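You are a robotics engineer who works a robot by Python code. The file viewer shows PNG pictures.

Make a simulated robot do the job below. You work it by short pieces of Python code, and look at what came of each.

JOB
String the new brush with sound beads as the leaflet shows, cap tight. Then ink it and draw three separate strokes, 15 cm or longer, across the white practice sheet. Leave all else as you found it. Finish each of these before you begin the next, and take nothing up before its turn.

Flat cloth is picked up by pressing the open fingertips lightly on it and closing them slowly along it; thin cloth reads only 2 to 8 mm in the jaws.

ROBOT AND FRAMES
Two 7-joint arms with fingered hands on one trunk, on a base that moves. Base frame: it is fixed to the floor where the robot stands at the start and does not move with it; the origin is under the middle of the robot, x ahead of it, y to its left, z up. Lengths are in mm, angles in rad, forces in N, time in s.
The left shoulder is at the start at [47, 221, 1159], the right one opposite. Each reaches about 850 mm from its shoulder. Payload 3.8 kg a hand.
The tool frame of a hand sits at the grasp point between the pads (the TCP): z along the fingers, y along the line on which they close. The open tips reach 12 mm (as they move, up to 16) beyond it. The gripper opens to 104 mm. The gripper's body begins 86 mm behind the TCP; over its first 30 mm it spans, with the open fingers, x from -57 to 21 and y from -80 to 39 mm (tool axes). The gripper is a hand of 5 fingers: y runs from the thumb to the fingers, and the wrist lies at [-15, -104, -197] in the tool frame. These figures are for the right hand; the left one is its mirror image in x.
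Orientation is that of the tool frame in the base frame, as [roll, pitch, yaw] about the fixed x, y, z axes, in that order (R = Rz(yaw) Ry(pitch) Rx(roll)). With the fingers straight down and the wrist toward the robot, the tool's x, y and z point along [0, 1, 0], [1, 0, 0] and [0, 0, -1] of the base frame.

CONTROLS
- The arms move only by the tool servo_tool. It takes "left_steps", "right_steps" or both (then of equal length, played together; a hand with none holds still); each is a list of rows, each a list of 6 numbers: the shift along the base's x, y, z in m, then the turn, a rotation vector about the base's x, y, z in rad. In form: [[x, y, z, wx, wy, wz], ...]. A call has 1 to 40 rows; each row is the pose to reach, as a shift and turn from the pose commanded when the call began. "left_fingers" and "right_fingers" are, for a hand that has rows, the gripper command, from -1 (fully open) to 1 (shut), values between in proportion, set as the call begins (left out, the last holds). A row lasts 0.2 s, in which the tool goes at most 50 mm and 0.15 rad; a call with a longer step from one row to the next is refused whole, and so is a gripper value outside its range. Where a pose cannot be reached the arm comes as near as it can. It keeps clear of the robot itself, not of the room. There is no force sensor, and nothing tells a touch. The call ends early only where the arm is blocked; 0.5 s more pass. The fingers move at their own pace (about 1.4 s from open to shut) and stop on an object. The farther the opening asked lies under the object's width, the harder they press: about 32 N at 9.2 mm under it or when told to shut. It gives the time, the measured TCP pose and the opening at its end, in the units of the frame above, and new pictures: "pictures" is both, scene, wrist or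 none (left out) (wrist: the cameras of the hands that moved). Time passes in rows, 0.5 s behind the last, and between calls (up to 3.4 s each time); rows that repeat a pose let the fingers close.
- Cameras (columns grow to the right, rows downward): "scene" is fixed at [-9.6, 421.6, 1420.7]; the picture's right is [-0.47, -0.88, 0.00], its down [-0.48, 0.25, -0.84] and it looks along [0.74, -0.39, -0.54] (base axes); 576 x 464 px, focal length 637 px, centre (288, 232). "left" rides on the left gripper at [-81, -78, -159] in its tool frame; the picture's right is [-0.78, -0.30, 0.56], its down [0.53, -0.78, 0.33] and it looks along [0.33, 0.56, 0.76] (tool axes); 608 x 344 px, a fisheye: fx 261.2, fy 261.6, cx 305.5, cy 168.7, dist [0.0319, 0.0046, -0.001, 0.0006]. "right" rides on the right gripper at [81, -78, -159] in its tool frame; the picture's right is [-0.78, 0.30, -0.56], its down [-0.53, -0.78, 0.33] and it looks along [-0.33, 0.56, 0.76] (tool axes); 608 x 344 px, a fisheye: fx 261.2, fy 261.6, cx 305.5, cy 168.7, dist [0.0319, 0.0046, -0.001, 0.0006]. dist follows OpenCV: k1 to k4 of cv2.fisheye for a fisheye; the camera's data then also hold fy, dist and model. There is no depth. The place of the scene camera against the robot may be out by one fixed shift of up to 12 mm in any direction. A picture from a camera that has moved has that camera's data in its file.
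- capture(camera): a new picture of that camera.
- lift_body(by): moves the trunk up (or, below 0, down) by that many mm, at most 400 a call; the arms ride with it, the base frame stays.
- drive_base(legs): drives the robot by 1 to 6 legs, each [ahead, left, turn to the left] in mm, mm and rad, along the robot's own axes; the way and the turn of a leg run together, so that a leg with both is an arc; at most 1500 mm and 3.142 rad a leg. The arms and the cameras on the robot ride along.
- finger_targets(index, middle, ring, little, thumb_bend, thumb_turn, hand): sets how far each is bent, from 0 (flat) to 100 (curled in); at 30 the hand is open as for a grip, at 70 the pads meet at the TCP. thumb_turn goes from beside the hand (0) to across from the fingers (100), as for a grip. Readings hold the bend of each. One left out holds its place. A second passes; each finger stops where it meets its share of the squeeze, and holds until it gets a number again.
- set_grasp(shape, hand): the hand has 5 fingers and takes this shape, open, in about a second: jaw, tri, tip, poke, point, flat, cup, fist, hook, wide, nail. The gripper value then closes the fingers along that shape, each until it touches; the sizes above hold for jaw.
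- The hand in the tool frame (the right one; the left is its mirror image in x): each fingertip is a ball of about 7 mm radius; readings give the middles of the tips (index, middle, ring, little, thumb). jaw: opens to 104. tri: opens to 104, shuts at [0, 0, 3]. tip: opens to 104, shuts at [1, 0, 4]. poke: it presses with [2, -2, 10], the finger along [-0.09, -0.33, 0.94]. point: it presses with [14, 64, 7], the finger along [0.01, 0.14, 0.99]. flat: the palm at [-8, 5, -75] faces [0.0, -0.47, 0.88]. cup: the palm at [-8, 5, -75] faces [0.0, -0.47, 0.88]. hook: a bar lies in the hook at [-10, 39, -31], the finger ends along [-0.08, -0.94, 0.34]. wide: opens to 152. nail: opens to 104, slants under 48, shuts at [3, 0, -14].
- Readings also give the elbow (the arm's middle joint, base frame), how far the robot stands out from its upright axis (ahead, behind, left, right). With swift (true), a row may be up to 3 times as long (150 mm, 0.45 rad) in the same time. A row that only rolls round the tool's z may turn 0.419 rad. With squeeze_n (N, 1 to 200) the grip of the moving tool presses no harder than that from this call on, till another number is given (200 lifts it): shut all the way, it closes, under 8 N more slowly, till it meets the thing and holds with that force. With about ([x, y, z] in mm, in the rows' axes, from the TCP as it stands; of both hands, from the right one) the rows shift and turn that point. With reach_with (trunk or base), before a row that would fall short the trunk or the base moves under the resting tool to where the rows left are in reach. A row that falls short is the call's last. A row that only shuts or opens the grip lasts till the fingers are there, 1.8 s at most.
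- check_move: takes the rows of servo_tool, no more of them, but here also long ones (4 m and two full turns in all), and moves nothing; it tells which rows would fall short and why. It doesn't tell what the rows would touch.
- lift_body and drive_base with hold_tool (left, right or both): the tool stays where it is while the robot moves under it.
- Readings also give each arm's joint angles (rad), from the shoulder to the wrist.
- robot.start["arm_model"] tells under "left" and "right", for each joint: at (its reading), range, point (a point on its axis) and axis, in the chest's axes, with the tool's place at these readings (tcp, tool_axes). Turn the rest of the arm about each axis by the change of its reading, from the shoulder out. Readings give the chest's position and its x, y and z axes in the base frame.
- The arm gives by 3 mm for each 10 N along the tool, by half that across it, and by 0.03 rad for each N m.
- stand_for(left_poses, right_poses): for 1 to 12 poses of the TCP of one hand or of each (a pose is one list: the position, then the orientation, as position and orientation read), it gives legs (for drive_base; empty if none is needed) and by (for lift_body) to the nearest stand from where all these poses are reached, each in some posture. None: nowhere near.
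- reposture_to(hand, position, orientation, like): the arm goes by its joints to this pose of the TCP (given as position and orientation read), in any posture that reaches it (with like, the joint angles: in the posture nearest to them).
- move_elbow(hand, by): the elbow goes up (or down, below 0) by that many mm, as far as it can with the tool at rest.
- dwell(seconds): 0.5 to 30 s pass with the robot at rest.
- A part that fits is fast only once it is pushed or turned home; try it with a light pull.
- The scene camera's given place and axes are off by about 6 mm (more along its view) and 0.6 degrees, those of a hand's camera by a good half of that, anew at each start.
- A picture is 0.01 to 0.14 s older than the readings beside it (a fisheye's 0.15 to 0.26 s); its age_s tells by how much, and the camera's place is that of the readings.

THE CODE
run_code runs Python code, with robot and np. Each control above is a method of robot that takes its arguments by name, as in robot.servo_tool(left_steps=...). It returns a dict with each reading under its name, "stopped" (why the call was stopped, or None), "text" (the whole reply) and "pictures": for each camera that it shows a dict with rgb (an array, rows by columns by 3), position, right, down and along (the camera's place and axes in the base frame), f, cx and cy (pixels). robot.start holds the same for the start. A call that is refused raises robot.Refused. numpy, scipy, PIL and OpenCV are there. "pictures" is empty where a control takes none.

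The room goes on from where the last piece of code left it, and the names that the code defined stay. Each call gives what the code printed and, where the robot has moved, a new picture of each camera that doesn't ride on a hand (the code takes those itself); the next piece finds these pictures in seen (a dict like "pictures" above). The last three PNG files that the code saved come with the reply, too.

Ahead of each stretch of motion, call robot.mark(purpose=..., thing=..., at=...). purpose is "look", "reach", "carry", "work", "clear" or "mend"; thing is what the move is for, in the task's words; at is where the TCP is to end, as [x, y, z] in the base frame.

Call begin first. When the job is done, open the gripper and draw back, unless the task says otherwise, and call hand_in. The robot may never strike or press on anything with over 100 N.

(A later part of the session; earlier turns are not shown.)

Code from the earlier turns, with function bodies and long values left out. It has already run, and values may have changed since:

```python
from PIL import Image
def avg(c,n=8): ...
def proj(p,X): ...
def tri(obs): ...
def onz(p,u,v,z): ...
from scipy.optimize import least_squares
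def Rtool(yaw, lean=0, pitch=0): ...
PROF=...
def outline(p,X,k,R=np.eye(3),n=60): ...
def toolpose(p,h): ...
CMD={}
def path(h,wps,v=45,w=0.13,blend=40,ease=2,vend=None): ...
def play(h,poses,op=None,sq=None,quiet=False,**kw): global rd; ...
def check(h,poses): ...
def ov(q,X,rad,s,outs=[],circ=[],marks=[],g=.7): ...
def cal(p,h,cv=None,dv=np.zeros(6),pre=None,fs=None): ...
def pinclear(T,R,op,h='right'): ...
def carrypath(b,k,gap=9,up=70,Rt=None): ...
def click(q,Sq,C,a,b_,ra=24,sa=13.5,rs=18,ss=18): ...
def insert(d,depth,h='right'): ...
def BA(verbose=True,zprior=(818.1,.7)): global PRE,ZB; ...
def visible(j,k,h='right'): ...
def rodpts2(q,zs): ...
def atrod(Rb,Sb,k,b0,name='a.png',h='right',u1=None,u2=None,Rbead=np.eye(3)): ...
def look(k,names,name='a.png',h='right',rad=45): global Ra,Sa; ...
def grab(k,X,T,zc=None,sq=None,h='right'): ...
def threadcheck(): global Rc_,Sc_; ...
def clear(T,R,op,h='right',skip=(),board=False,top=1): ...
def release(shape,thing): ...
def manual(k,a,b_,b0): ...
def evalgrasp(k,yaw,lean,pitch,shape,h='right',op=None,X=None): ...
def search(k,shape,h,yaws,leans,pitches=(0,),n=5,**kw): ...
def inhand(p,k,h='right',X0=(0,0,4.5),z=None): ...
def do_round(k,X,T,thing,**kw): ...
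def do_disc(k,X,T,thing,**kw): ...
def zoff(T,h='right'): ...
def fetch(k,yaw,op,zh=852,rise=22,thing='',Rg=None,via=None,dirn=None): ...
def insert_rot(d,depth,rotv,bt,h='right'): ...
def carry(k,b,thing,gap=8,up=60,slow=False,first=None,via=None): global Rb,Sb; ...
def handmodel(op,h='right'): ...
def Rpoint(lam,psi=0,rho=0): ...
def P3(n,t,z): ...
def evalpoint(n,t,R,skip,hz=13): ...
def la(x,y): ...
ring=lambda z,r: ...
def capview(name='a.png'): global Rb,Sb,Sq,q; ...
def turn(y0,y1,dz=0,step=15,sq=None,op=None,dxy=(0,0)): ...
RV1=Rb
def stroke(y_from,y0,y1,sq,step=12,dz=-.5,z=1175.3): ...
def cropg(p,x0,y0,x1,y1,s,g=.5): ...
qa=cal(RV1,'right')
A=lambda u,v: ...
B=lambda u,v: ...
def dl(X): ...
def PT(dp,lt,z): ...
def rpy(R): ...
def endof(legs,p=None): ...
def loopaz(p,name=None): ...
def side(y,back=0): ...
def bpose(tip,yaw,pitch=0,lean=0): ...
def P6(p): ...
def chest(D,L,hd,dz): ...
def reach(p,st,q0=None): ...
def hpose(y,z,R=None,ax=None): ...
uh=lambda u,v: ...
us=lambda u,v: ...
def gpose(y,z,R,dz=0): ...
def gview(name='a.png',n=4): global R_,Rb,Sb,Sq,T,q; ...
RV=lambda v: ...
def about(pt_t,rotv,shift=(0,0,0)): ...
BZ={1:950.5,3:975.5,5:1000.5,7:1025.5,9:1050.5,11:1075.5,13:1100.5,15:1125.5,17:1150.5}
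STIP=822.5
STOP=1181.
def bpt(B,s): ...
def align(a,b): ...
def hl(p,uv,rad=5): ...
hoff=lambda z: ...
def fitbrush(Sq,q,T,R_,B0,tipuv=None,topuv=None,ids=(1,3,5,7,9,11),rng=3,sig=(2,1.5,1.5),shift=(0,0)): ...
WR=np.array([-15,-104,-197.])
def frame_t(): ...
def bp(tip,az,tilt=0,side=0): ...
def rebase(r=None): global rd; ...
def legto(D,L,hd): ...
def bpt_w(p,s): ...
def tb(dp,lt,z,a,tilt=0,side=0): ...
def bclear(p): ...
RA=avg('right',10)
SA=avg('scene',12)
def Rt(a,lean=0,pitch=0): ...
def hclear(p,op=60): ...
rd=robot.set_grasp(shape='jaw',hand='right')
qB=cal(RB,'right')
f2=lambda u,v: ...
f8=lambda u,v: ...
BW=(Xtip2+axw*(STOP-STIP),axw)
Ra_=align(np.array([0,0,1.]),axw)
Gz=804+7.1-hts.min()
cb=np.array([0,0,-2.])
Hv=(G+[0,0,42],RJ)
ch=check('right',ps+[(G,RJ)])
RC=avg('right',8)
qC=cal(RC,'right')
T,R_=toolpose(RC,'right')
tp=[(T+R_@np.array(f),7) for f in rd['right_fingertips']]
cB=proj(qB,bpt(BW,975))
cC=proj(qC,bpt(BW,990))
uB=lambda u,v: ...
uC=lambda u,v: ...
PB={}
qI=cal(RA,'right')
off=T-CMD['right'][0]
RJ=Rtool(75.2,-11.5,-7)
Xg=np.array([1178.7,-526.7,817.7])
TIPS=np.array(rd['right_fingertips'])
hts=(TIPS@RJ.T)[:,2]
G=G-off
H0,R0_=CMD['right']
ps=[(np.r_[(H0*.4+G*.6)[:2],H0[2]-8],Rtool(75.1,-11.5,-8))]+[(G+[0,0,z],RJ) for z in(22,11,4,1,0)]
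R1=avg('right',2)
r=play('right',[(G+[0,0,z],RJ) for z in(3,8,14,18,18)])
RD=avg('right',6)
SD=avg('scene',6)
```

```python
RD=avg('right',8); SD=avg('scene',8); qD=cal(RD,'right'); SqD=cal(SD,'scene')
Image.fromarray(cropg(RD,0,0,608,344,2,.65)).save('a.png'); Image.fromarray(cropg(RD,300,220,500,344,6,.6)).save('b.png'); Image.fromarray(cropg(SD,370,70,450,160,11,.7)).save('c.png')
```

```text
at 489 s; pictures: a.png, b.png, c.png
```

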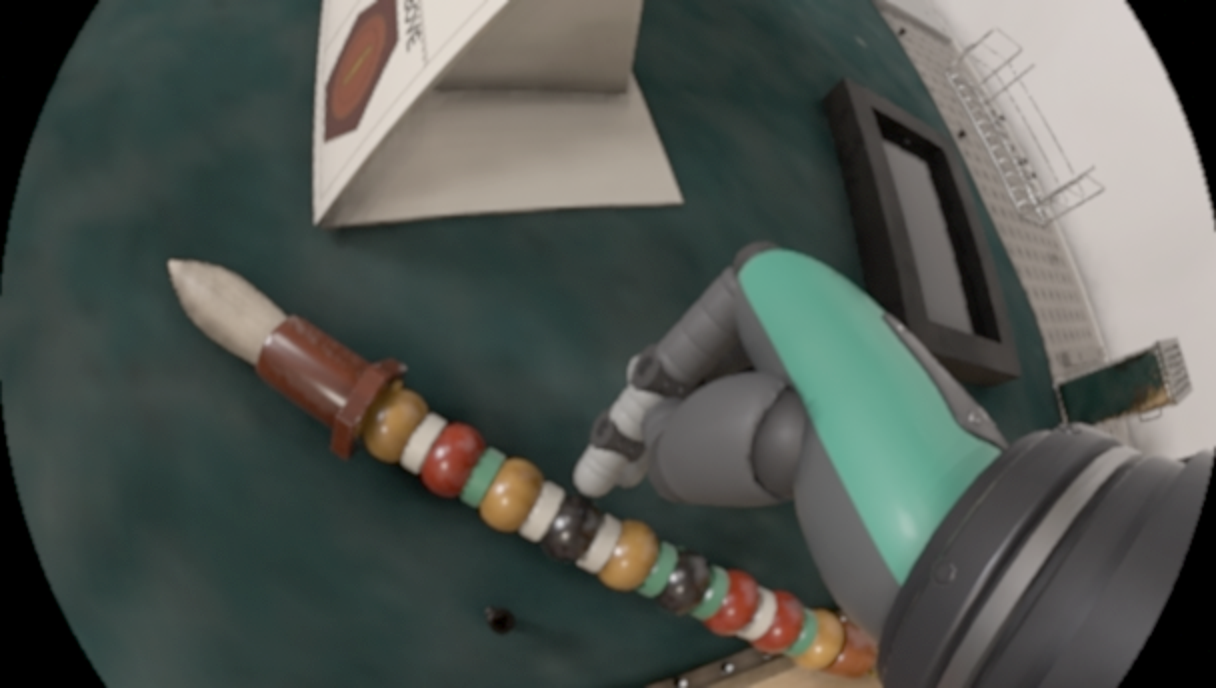

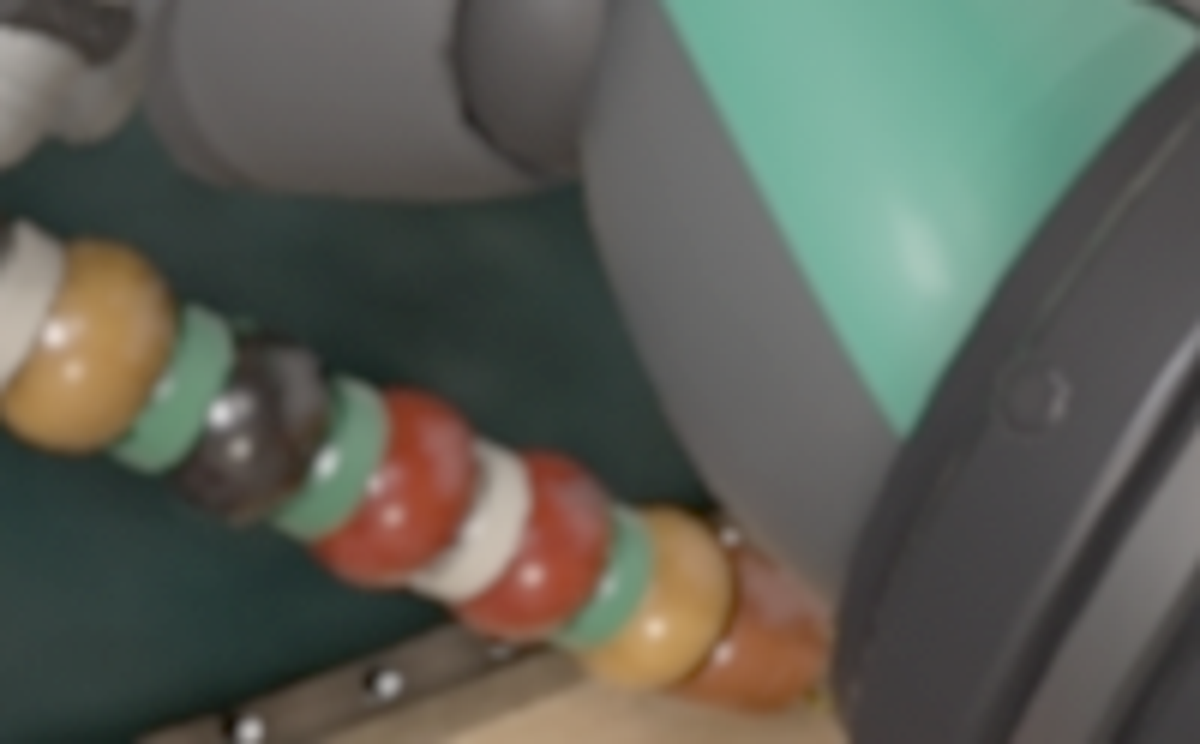

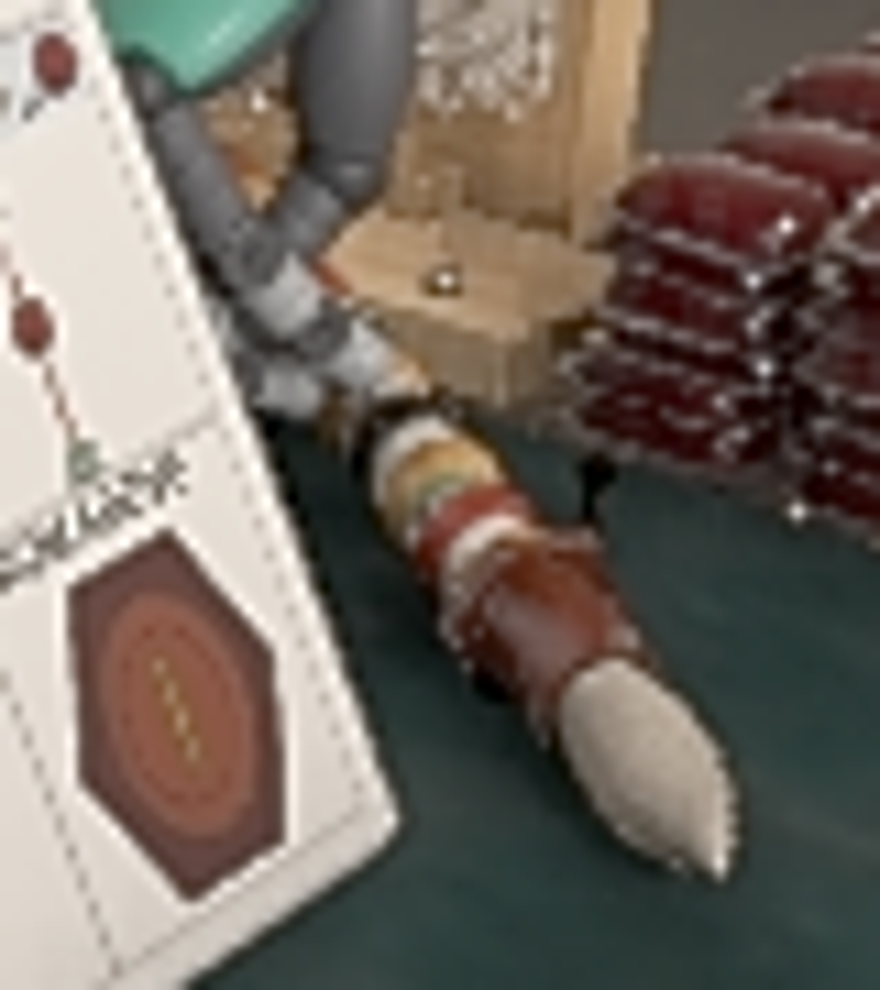

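```python
f11=lambda u,v:(370+u/11-.45,70+v/11-.45)
obs={1:(394,427),3:(453,460),5:(511,496),7:(573,530),9:(629,557),11:(686,585),13:(732,603),15:(776,622),17:(818,640)}
def resb(x):
    a=np.array([np.cos(x[3])*np.cos(x[4]),np.sin(x[3])*np.cos(x[4]),np.sin(x[4])]); B=(x[:3]+a*(STOP-1013),a)
    r=[(proj(qD,bpt(B,BZ[i]))-f2(*u))/.5 for i,u in obs.items()]+[(proj(SqD,bpt(B,900))-f11(585,672))/1.5,(proj(SqD,bpt(B,1025.5))-f11(415,455))/.7,[(bpt(B,938)[2]-821.5)/1.5]]
    return np.concatenate(r)
s=least_squares(resb,[1160,-545,827,-.27,.07]); x=s.x; print(x,np.degrees(x[3:]),s.fun.round(1))
a=np.array([np.cos(x[3])*np.cos(x[4]),np.sin(x[3])*np.cos(x[4]),np.sin(x[4])]); BW=(x[:3]+a*(STOP-1013),a); Ra_=align(np.array([0,0,1.]),a)
print([dl(bpt(BW,s_)).round(1) for s_ in(STIP,938,1013,1038,1150,STOP)])
Image.fromarray(ov(qD,bpt(BW,1013),170,3,[(bpt(BW,z),'o4',Ra_) for z in BZ.values()],[],[bpt(BW,s_) for s_ in(STIP,942,1013,STOP)])).save('a.png')
Image.fromarray(np.hstack([cropg(RV1,320,0,430,80,7,.7),cropg(SA,385,0,445,112,5,.7)])).save('b.png')
```

```text
[1161.84 -560.15  826.32   -0.32    0.04] [-18.33   2.42] [ 1.1 -0.2  0.2  2.2  1.7  0.3 -1.2 -1.9 -0.2 -0.2 -3.4 -2.7  0.2  1.4  1.4  1.3  0.1 -0.5  1.6 -0.1  0.7 -3.7  1.1]
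[array([ 314.3, -755.6,  818.3]), array([ 409.3, -821.1,  823.1]), array([ 470.9, -863.7,  826.3]), array([ 491.5, -877.9,  827.4]), array([ 583.5, -941.5,  832.1]), array([ 609. , -959.1,  833.4])]
at 489 s; pictures: a.png, b.png
```

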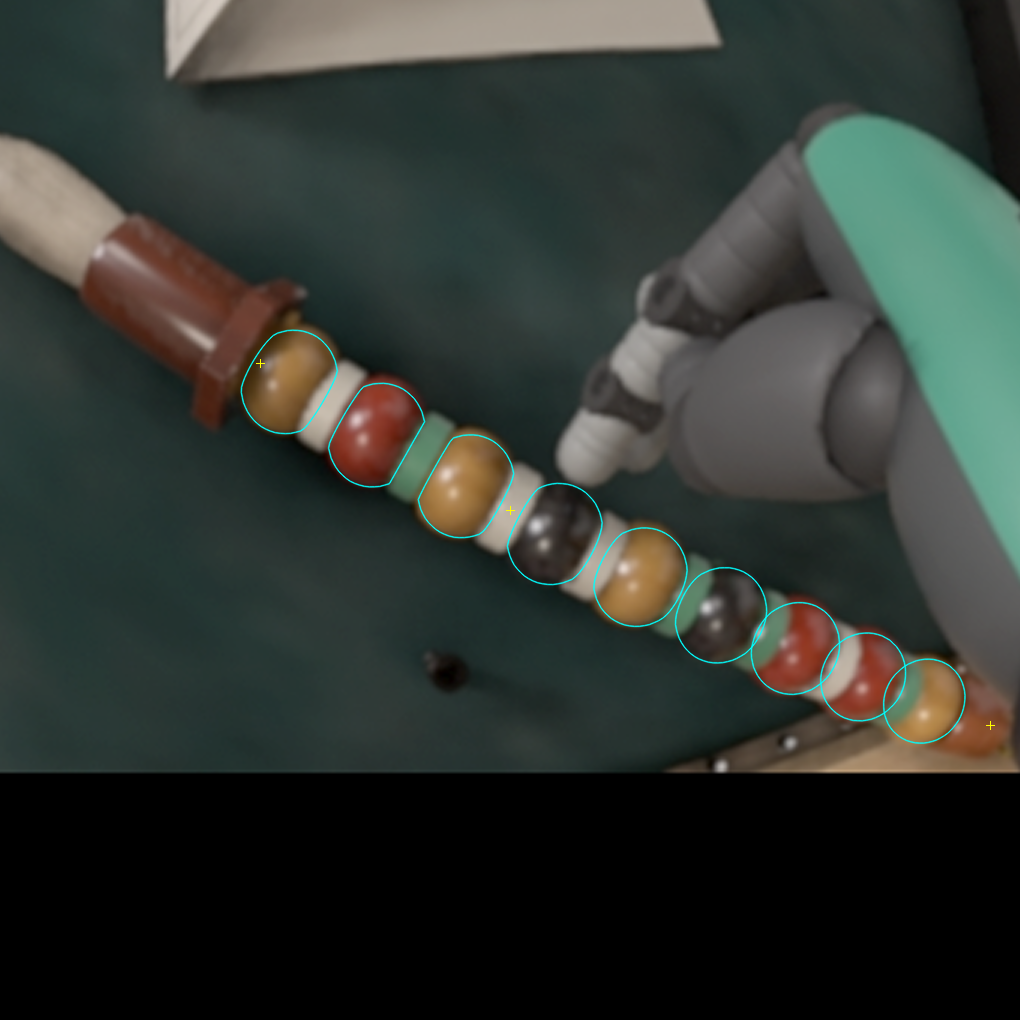

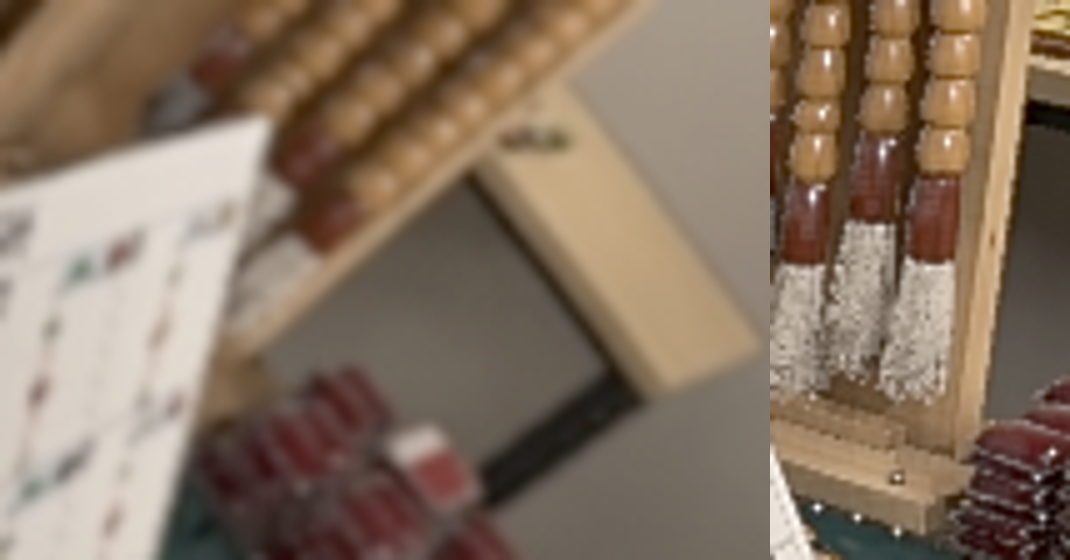

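```python
print('hanging brush',dl(tri([(cal(SA,'scene'),418,44),(qa,366.4,31.4)])[0]))
T,R_=toolpose(RD,'right'); off=T-CMD['right'][0]; print(off)
RJ=Rtool(71.7,-3.5,-14); Xg=bpt(BW,1038); TIPS=np.array([[6,27,4.2],[-10.7,27.5,4.3],[-27,28,.8],[-43,30,-11.3],[0,-28,2.8]]); hts=(TIPS@RJ.T)[:,2]
Gz=803+7.1-hts.min()-1.; dz_=(Gz-Xg[2])/RJ[2,2]; G=Xg+RJ[:,2]*dz_; print('brush in tool',RJ.T@(Xg-G),RJ.T@BW[1],hts,'wrist',dl(G+RJ@WR)); G=G-off*[.5,.5,1]
H0,R0_=CMD['right']; zt_=RJ[:,2]
ps=[(H0+[0,0,14],R0_),(H0+[0,0,32],R0_)]; sv=CMD['right']; CMD['right']=list(ps[-1])
ps+=path('right',[(G-zt_*52,RJ),(G-zt_*8,RJ)],v=18,w=.08,blend=14,ease=0); CMD['right']=sv; ps+=[(G-zt_*2,RJ),(G,RJ),(G,RJ)]
for p_ in ps: print(p_[0].round(),dl(p_[0]+p_[1]@WR).round(),(p_[1].T@(Xg-p_[0])).round())
ch=check('right',ps); assert ch.startswith('every'),ch
r=play('right',ps,op=40); print(r['right_fingertips'])
RE=avg('right',4); qE=cal(RE,'right'); T,R_=toolpose(RE,'right'); tp=[(T+R_@np.array(f),7) for f in rd['right_fingertips']]
Image.fromarray(ov(qE,bpt(BW,1020),110,4.5,[(bpt(BW,z),'o4',Ra_) for z in BZ.values()],tp)).save('a.png'); print('brush in tool',R_.T@(Xg-T))
```

```text
hanging brush [ 531.86 -958.79  960.27]
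[-0.05 -2.17  1.64]
brush in tool [ 0.   -0.   -7.04] [-0.99 -0.03 -0.1 ] [-10.22 -11.46  -9.18   1.07   4.05] wrist [ 483.12 -938.92 1035.55]
[1178. -527.  851.] [ 503. -933. 1052.] [-22. -35.  24.]
[1178. -527.  869.] [ 503. -933. 1070.] [-26. -33.  41.]
[1183. -538.  869.] [ 499. -932. 1076.] [-17. -21.  44.]
[1188. -550.  869.] [ 495. -931. 1081.] [-7. -9. 44.]
[1190. -560.  858.] [ 491. -931. 1073.] [-0. -1. 32.]
[1188. -563.  842.] [ 488. -934. 1057.] [-0. -1. 16.]
[1186. -567.  827.] [ 485. -937. 1042.] [-0. -1. -0.]
[1185. -568.  821.] [ 484. -938. 1036.] [-0. -1. -6.]
[1185. -568.  819.] [ 483. -938. 1034.] [-0. -1. -8.]
[1185. -568.  819.] [ 483. -938. 1034.] [-0. -1. -8.]
t=491.4 rows=10 pos=[1186.7 -570.7  818.4] err=[ 2.05 -2.29 -0.52] rot=[-5.64  5.98  2.26] open=41.6 tips=[6.0, 25.1, 4.3],[0.1, -31.3, 2.5] stopped=None
[[6.0, 25.1, 4.3], [-11.1, 26.2, 3.4], [-28.3, 27.7, -0.4], [-41.7, 29.2, -12.8], [0.1, -31.3, 2.5]]
brush in tool [ 0.05  0.28 -8.54]
at 492 s; pictures: scene, a.png
```

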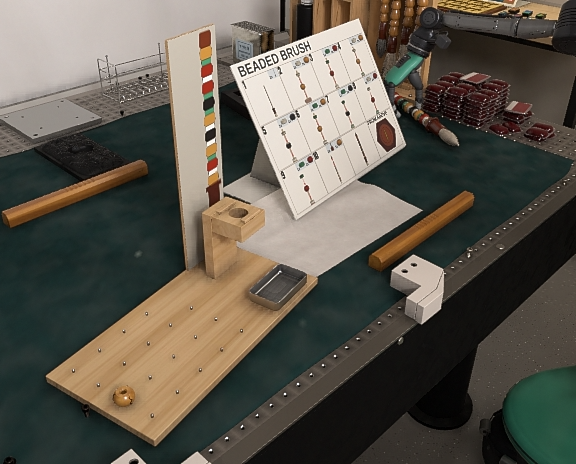

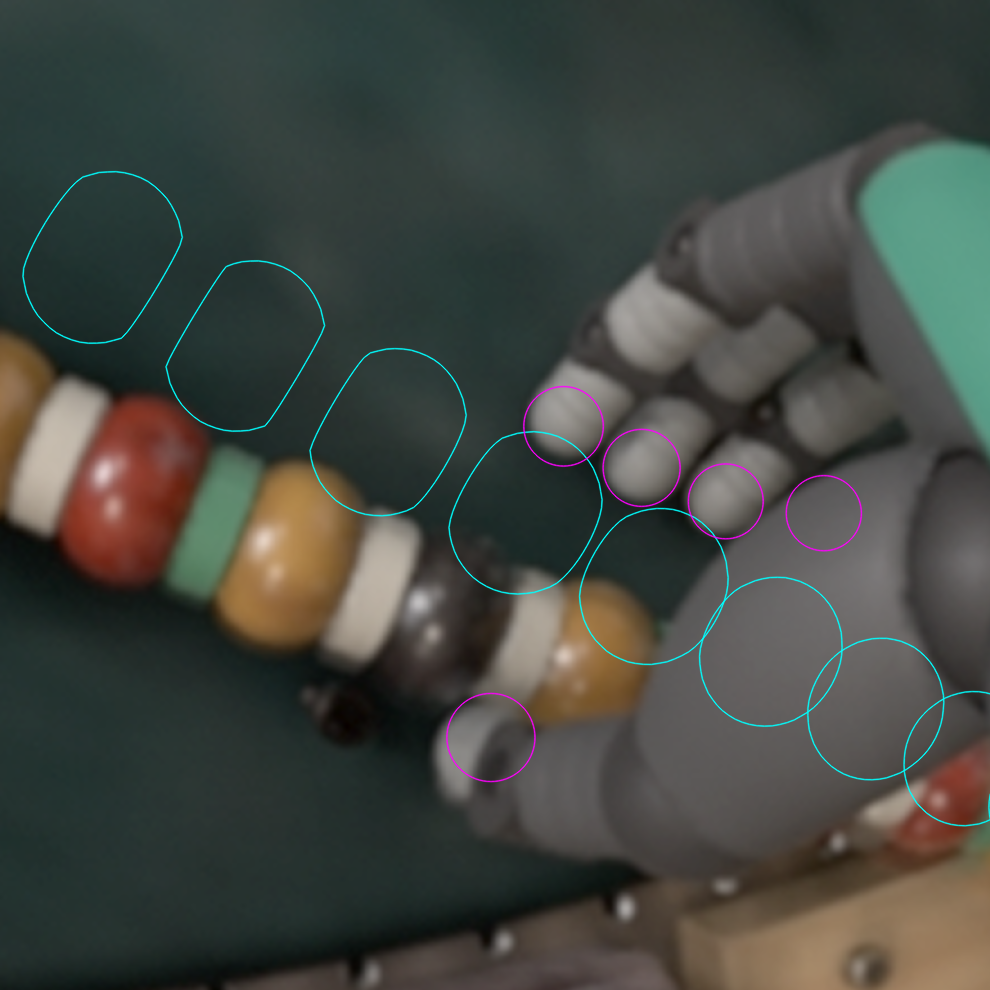

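```python
RE=avg('right',8); SE=avg('scene',8); qE=cal(RE,'right'); SqE=cal(SE,'scene')
Image.fromarray(cropg(RE,0,0,608,344,2,.65)).save('a.png'); Image.fromarray(np.hstack([cropg(SA,370,0,470,160,6,.7),cropg(SE,370,0,470,160,6,.7)])).save('c.png')
```

```text
at 492 s; pictures: a.png, c.png
```

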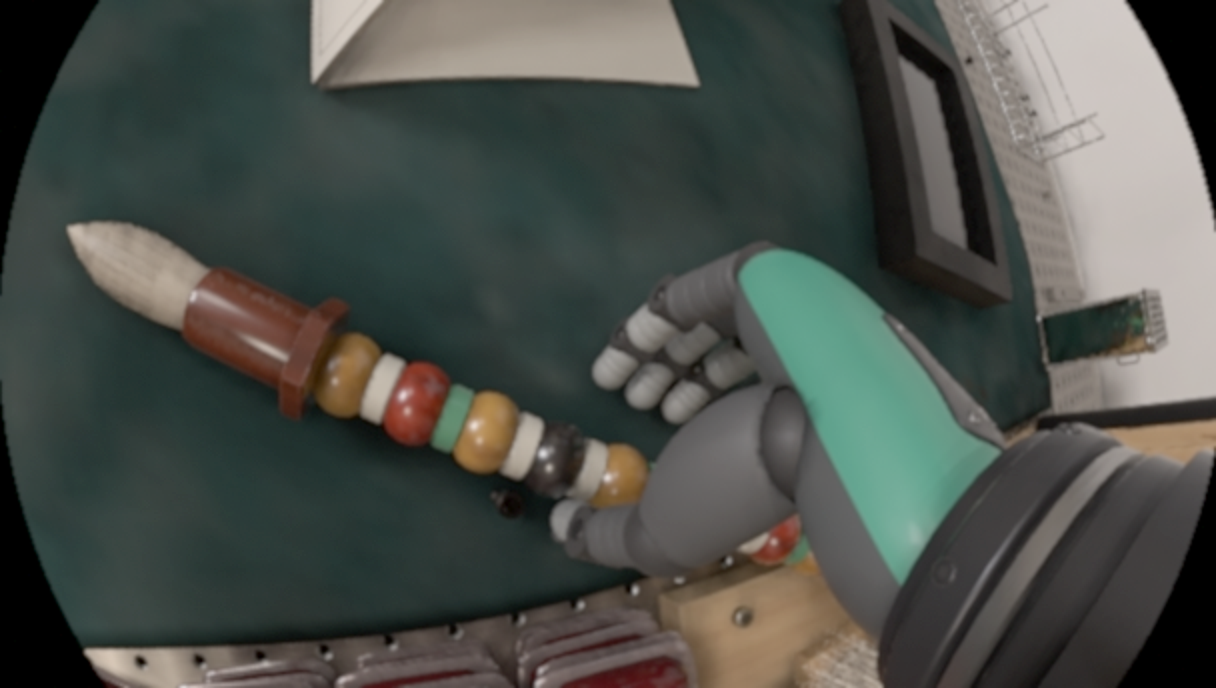

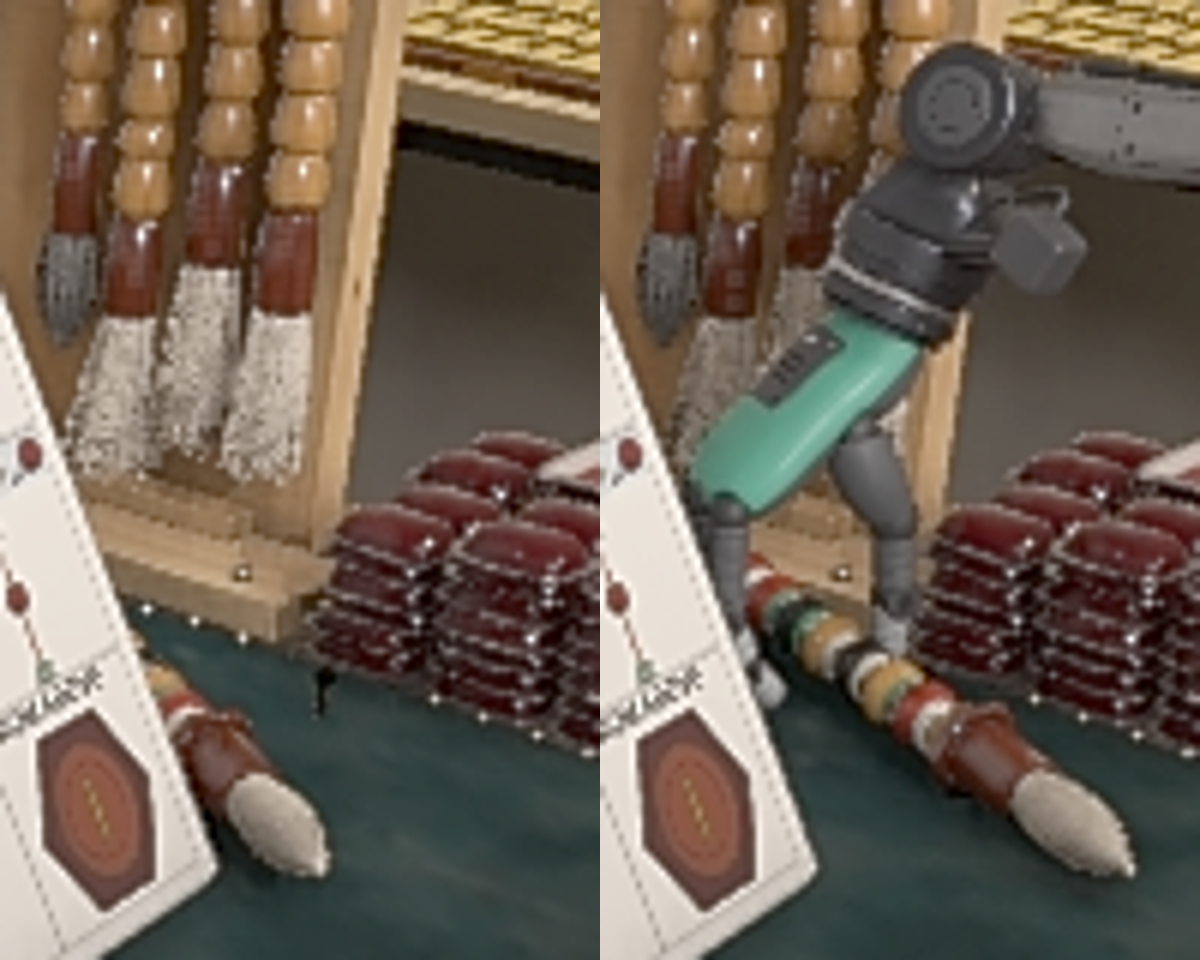

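```python
from PIL import Image
import inspect
RE=avg('right',8); SE=avg('scene',8)
print(qE.keys())
Image.fromarray(cropg(RE,0,0,608,344,2,.7)).save('a.png')
Image.fromarray(cropg(SE,0,0,576,464,2,.7)).save('b.png')
print(rd['text'])
print(BZ)
```

```text
dict_keys(['position', 'right', 'down', 'along', 'f', 'cx', 'cy', 'fy', 'dist', 'model', 'age_s', 'rgb'])
clock: 491.4
left_position: [-0.7, -439.0, 1120.2]
left_orientation: [3.14, -0.004, -2.969]
left_opening: 104.9
left_shape: fingers
left_bend: [29.0, 100.0, 100.0, 100.0, 30.0, 95.0]
left_fingertips: [[-14.4, 59.5, 4.0], [8.5, -6.8, -58.2], [24.4, -9.9, -63.0], [36.6, -10.0, -67.1], [-4.4, -60.0, 1.0]]
left_joint angles: [0.218, 1.075, 0.37, 2.108, 1.147, -1.642, 0.26]
left_elbow: [-10.9, -801.1, 1114.1]
right_position: [1186.7, -570.7, 818.4]
right_orientation: [-2.89, -0.065, 2.824]
right_opening: 41.6
right_shape: jaw
right_bend: [56.0, 56.0, 54.0, 55.0, 53.0, 100.0]
right_fingertips: [[6.0, 25.1, 4.3], [-11.1, 26.2, 3.4], [-28.3, 27.7, -0.4], [-41.7, 29.2, -12.8], [0.1, -31.3, 2.5]]
right_joint angles: [-0.682, 0.623, 1.29, 1.143, 1.189, -1.274, -0.75]
right_elbow: [903.4, -779.2, 1069.6]
right joints allow a turn about the tool's z of: [2.793, -0.524]
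trunk travel left (down, up): [-312.0, 145.0]
robot x, y, heading: [475.7, -763.3, 1.804]
stands out: [494.0, 345.0, 556.0, 816.0]
chest position: [479.7, -775.0, 1239.7]
chest axes: [[-0.2325, 0.9709, -0.0574], [-0.9725, -0.2328, 0.0007], [-0.0127, 0.056, 0.9984]]
{1: 950.5, 3: 975.5, 5: 1000.5, 7: 1025.5, 9: 1050.5, 11: 1075.5, 13: 1100.5, 15: 1125.5, 17: 1150.5}
at 492 s; pictures: a.png, b.png
```

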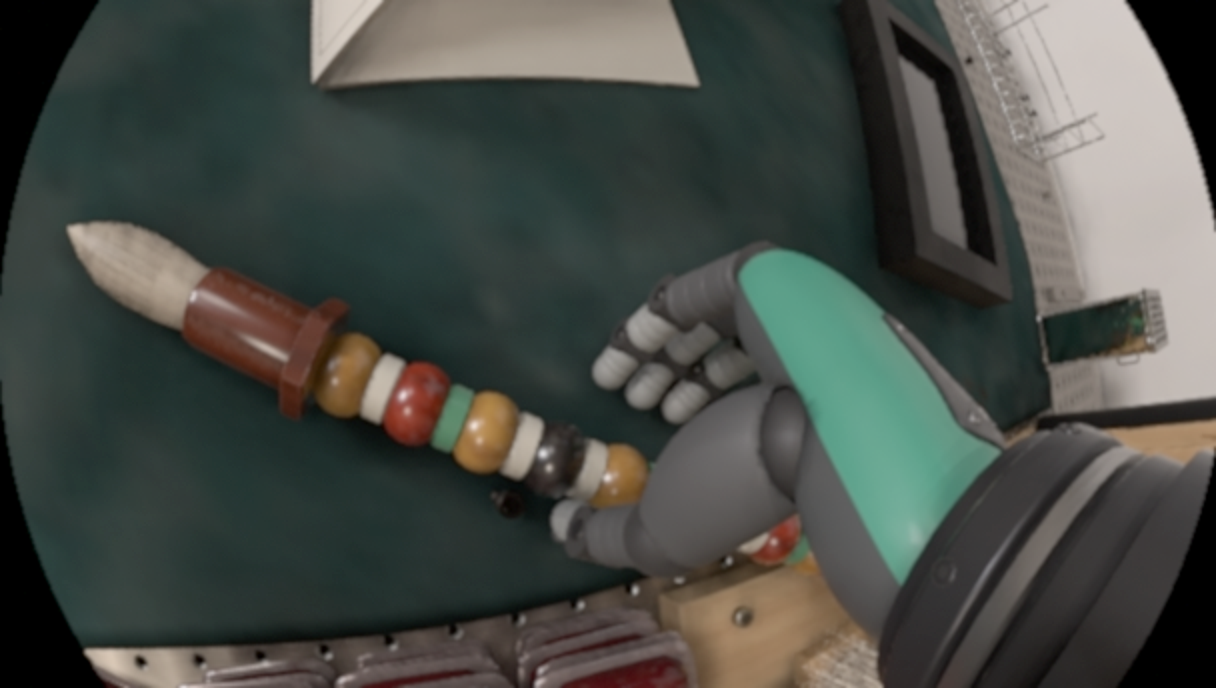

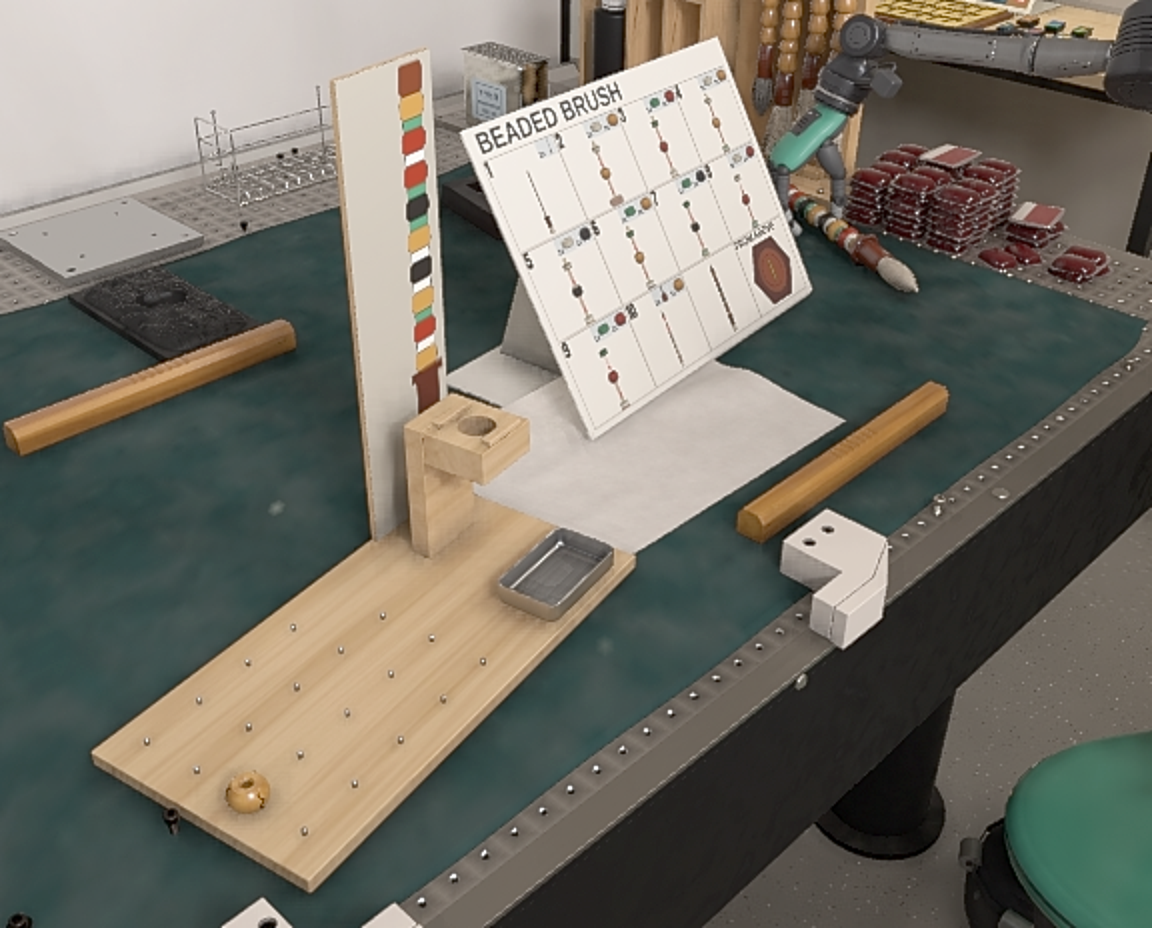

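```python
Image.fromarray(cropg(RE,140,140,440,330,4,.7)).save('a.png')
Image.fromarray(cropg(SE,370,60,490,170,9,.7)).save('b.png')
print(toolpose(qE,'right'), CMD['right'])
print(SqE['position'],SE['position'],qE['position'],RE['position'])
print(BW)
for k in ['RAD','HB','DIM','outline','prof']:
    print(k, globals().get(k))
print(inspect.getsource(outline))
```

```text
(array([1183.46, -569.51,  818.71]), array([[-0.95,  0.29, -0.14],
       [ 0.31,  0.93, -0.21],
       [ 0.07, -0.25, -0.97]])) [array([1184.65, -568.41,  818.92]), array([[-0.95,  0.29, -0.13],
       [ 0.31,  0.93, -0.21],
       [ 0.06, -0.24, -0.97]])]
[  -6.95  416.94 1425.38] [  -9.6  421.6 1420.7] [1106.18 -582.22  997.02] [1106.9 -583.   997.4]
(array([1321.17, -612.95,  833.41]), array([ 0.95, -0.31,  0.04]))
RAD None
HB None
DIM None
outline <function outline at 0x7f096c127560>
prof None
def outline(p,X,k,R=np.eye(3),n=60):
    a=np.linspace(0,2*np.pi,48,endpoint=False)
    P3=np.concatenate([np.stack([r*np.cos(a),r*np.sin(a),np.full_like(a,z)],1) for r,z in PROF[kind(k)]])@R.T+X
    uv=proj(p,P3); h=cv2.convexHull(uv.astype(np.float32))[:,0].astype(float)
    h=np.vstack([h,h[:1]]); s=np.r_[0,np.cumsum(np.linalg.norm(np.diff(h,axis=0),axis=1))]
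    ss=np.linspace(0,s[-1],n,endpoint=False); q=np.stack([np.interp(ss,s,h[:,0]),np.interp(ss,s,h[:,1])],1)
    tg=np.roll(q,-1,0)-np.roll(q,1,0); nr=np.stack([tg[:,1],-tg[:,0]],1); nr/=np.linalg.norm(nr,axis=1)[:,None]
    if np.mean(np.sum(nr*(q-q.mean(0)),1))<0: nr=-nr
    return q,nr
at 492 s; pictures: a.png, b.png
```

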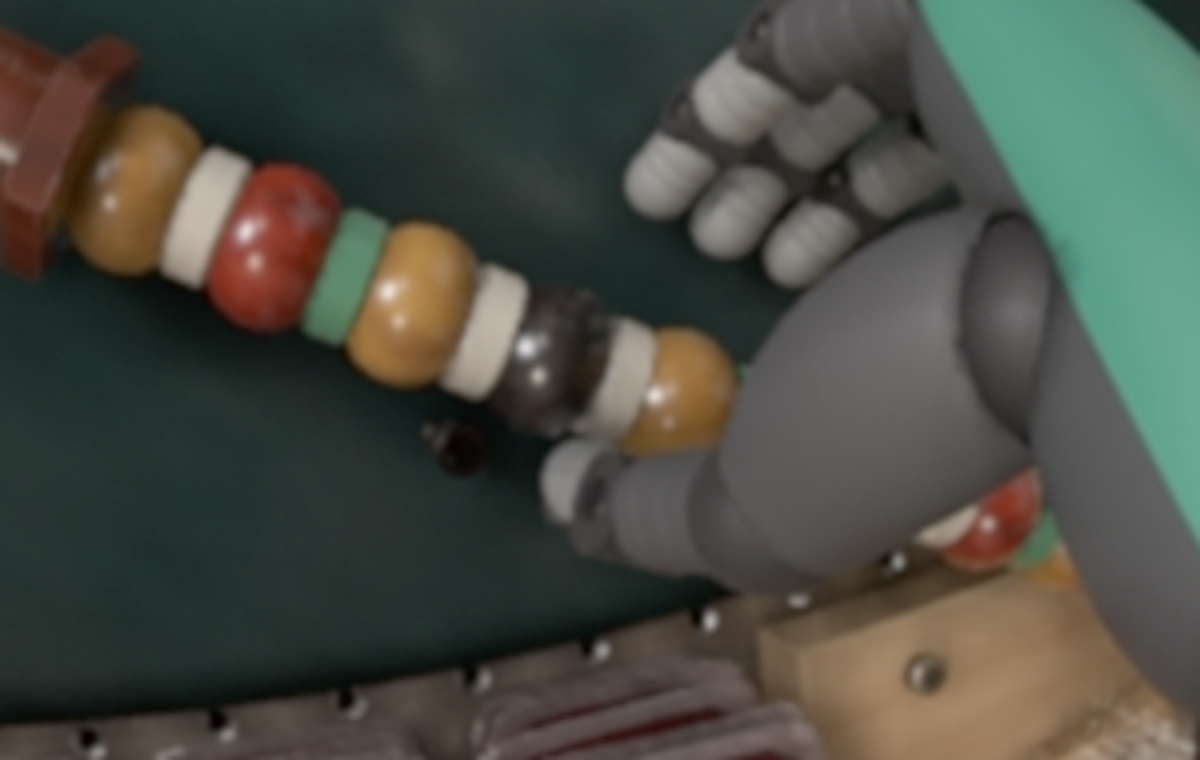

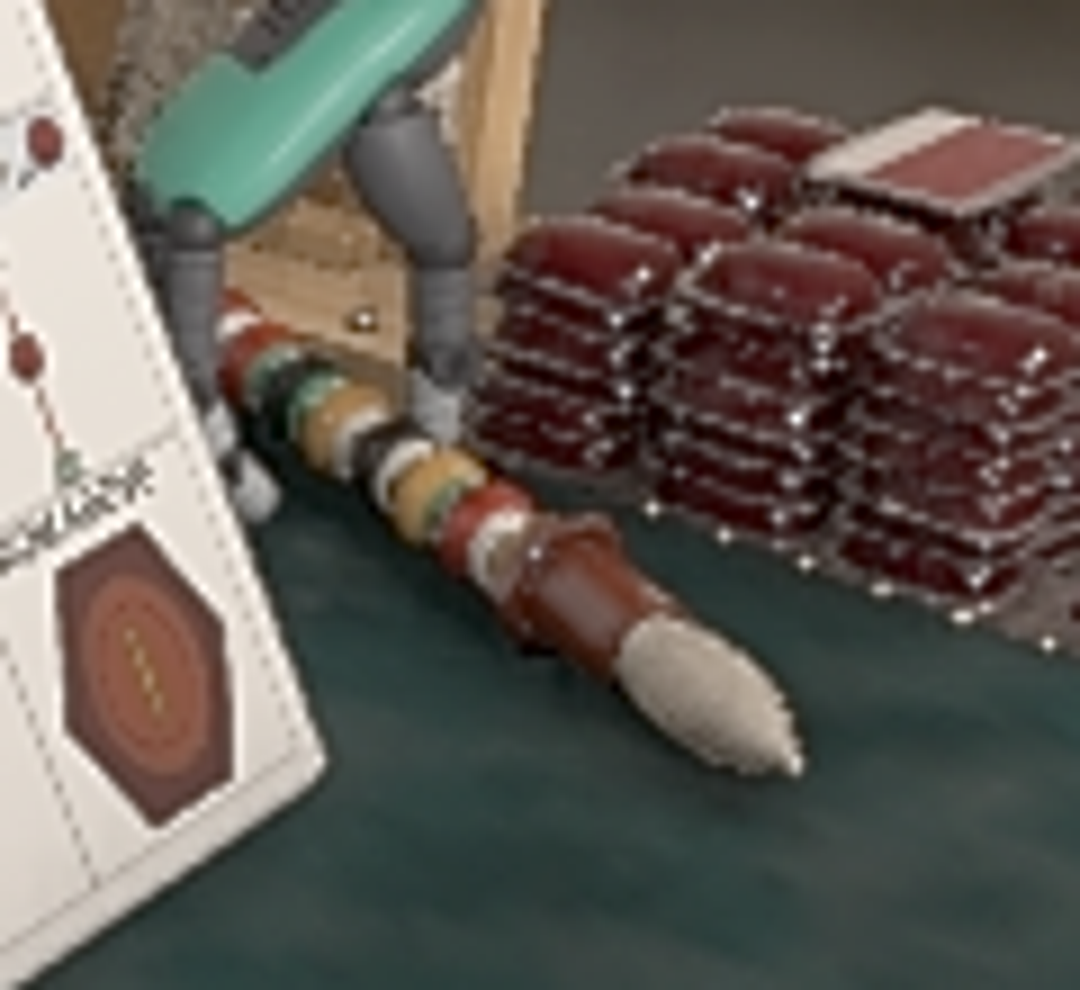

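```python
print(PROF)
f4=lambda u,v:(140+u/4-.375,140+v/4-.375)
f9=lambda u,v:(370+u/9-.44,60+v/9-.44)
obsE={1:f4(135,190),3:f4(275,247),5:f4(412,304),7:f4(551,360),9:f4(676,394),15:f4(990,522)}
def mkB(x):
    a=np.array([np.cos(x[3])*np.cos(x[4]),np.sin(x[3])*np.cos(x[4]),np.sin(x[4])]); return (x[:3]+a*(STOP-1013),a)
def resE(x):
    B=mkB(x)
    r=[(proj(qE,bpt(B,BZ[i]))-np.array(u))/(.5 if i<9 else 1.5) for i,u in obsE.items()]
    r.append((proj(qE,bpt(B,STIP))-np.array(f2(68,228)))/2)
    r.append((proj(SqE,bpt(B,STIP))-np.array(f9(800,772)))/1.5)
    r.append((proj(SqE,bpt(B,1025.5))-np.array(f9(392,455)))/1.)
    r.append((proj(SqE,bpt(B,1050.5))-np.array(f9(345,428)))/1.)
    return np.concatenate(r)
s=least_squares(resE,np.r_[1170,-580,822,-.15,0.02],loss='soft_l1')
BW=mkB(s.x); print(s.x,np.degrees(s.x[3:]),s.fun.round(1))
Tq,Rq=toolpose(qE,'right')
for ss in [STIP,880,938,950.5,1000.5,1013,1025.5,1038,1050.5,1063,1075.5,1100.5,1150.5,1181]:
    X=bpt(BW,ss); print(ss,X,dl(X),Rq.T@(X-Tq))
```

```text
{'round': [(np.float64(8.75631017403416), np.float64(-8.5)), (np.float64(10.483830379822646), np.float64(-6.8)), (np.float64(11.651706674603592), np.float64(-5.1)), (np.float64(12.418843539485593), np.float64(-3.4000000000000004)), (np.float64(12.857173822989086), np.float64(-1.7000000000000002)), (np.float64(13.0), np.float64(0.0)), (np.float64(12.857173822989086), np.float64(1.6999999999999993)), (np.float64(12.418843539485593), np.float64(3.4000000000000004)), (np.float64(11.651706674603592), np.float64(5.1)), (np.float64(10.483830379822647), np.float64(6.799999999999999)), (np.float64(8.75631017403416), np.float64(8.5))], 'disc': [(9.7, -4), (10.5, -3.2), (10.5, 3.2), (9.7, 4)], 'cap': [(12.3, -9.5), (12.3, 7.5), (7, 12.5)]}
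[1152.02 -579.31  823.71   -0.18    0.06] [-10.53   3.44] [ 0.6 -1.  -0.2  0.7  0.9  0.8 -1.  -1.2 -0.   1.6 -0.3 -2.8 -0.9  0.3 -1.1  1.2  2.5 -0.8  3.2 -2. ]
822.5 [ 965.06 -544.57  812.27] [ 286.43 -793.54  812.27] [214.35 -38.17  30.99]
880 [1021.49 -555.05  815.72] [ 337.65 -819.44  815.72] [157.82 -32.49  22.12]
938 [1078.41 -565.63  819.21] [ 389.31 -845.57  819.21] [100.8  -26.76  13.17]
950.5 [1090.68 -567.91  819.96] [ 400.45 -851.2   819.96] [ 88.51 -25.53  11.25]
1000.5 [1139.75 -577.03  822.96] [ 444.99 -873.73  822.96] [ 39.36 -20.59   3.54]
1013 [1152.02 -579.31  823.71] [ 456.12 -879.36  823.71] [ 27.07 -19.35   1.61]
1025.5 [1164.28 -581.59  824.46] [ 467.25 -884.99  824.46] [ 14.78 -18.12  -0.32]
1038 [1176.55 -583.87  825.22] [ 478.39 -890.62  825.22] [  2.49 -16.88  -2.25]
1050.5 [1188.82 -586.15  825.97] [ 489.52 -896.25  825.97] [ -9.8  -15.65  -4.18]
1063 [1201.09 -588.43  826.72] [ 500.66 -901.88  826.72] [-22.09 -14.41  -6.1 ]
1075.5 [1213.35 -590.71  827.47] [ 511.79 -907.51  827.47] [-34.37 -13.18  -8.03]
1100.5 [1237.89 -595.27  828.97] [ 534.06 -918.78  828.97] [-58.95 -10.71 -11.89]
1150.5 [1286.96 -604.39  831.97] [ 578.6  -941.3   831.97] [-108.11   -5.77  -19.6 ]
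1181 [1316.89 -609.95  833.81] [ 605.77 -955.04  833.81] [-138.09   -2.76  -24.3 ]
at 492 s; pictures: none, as the robot has not moved
```

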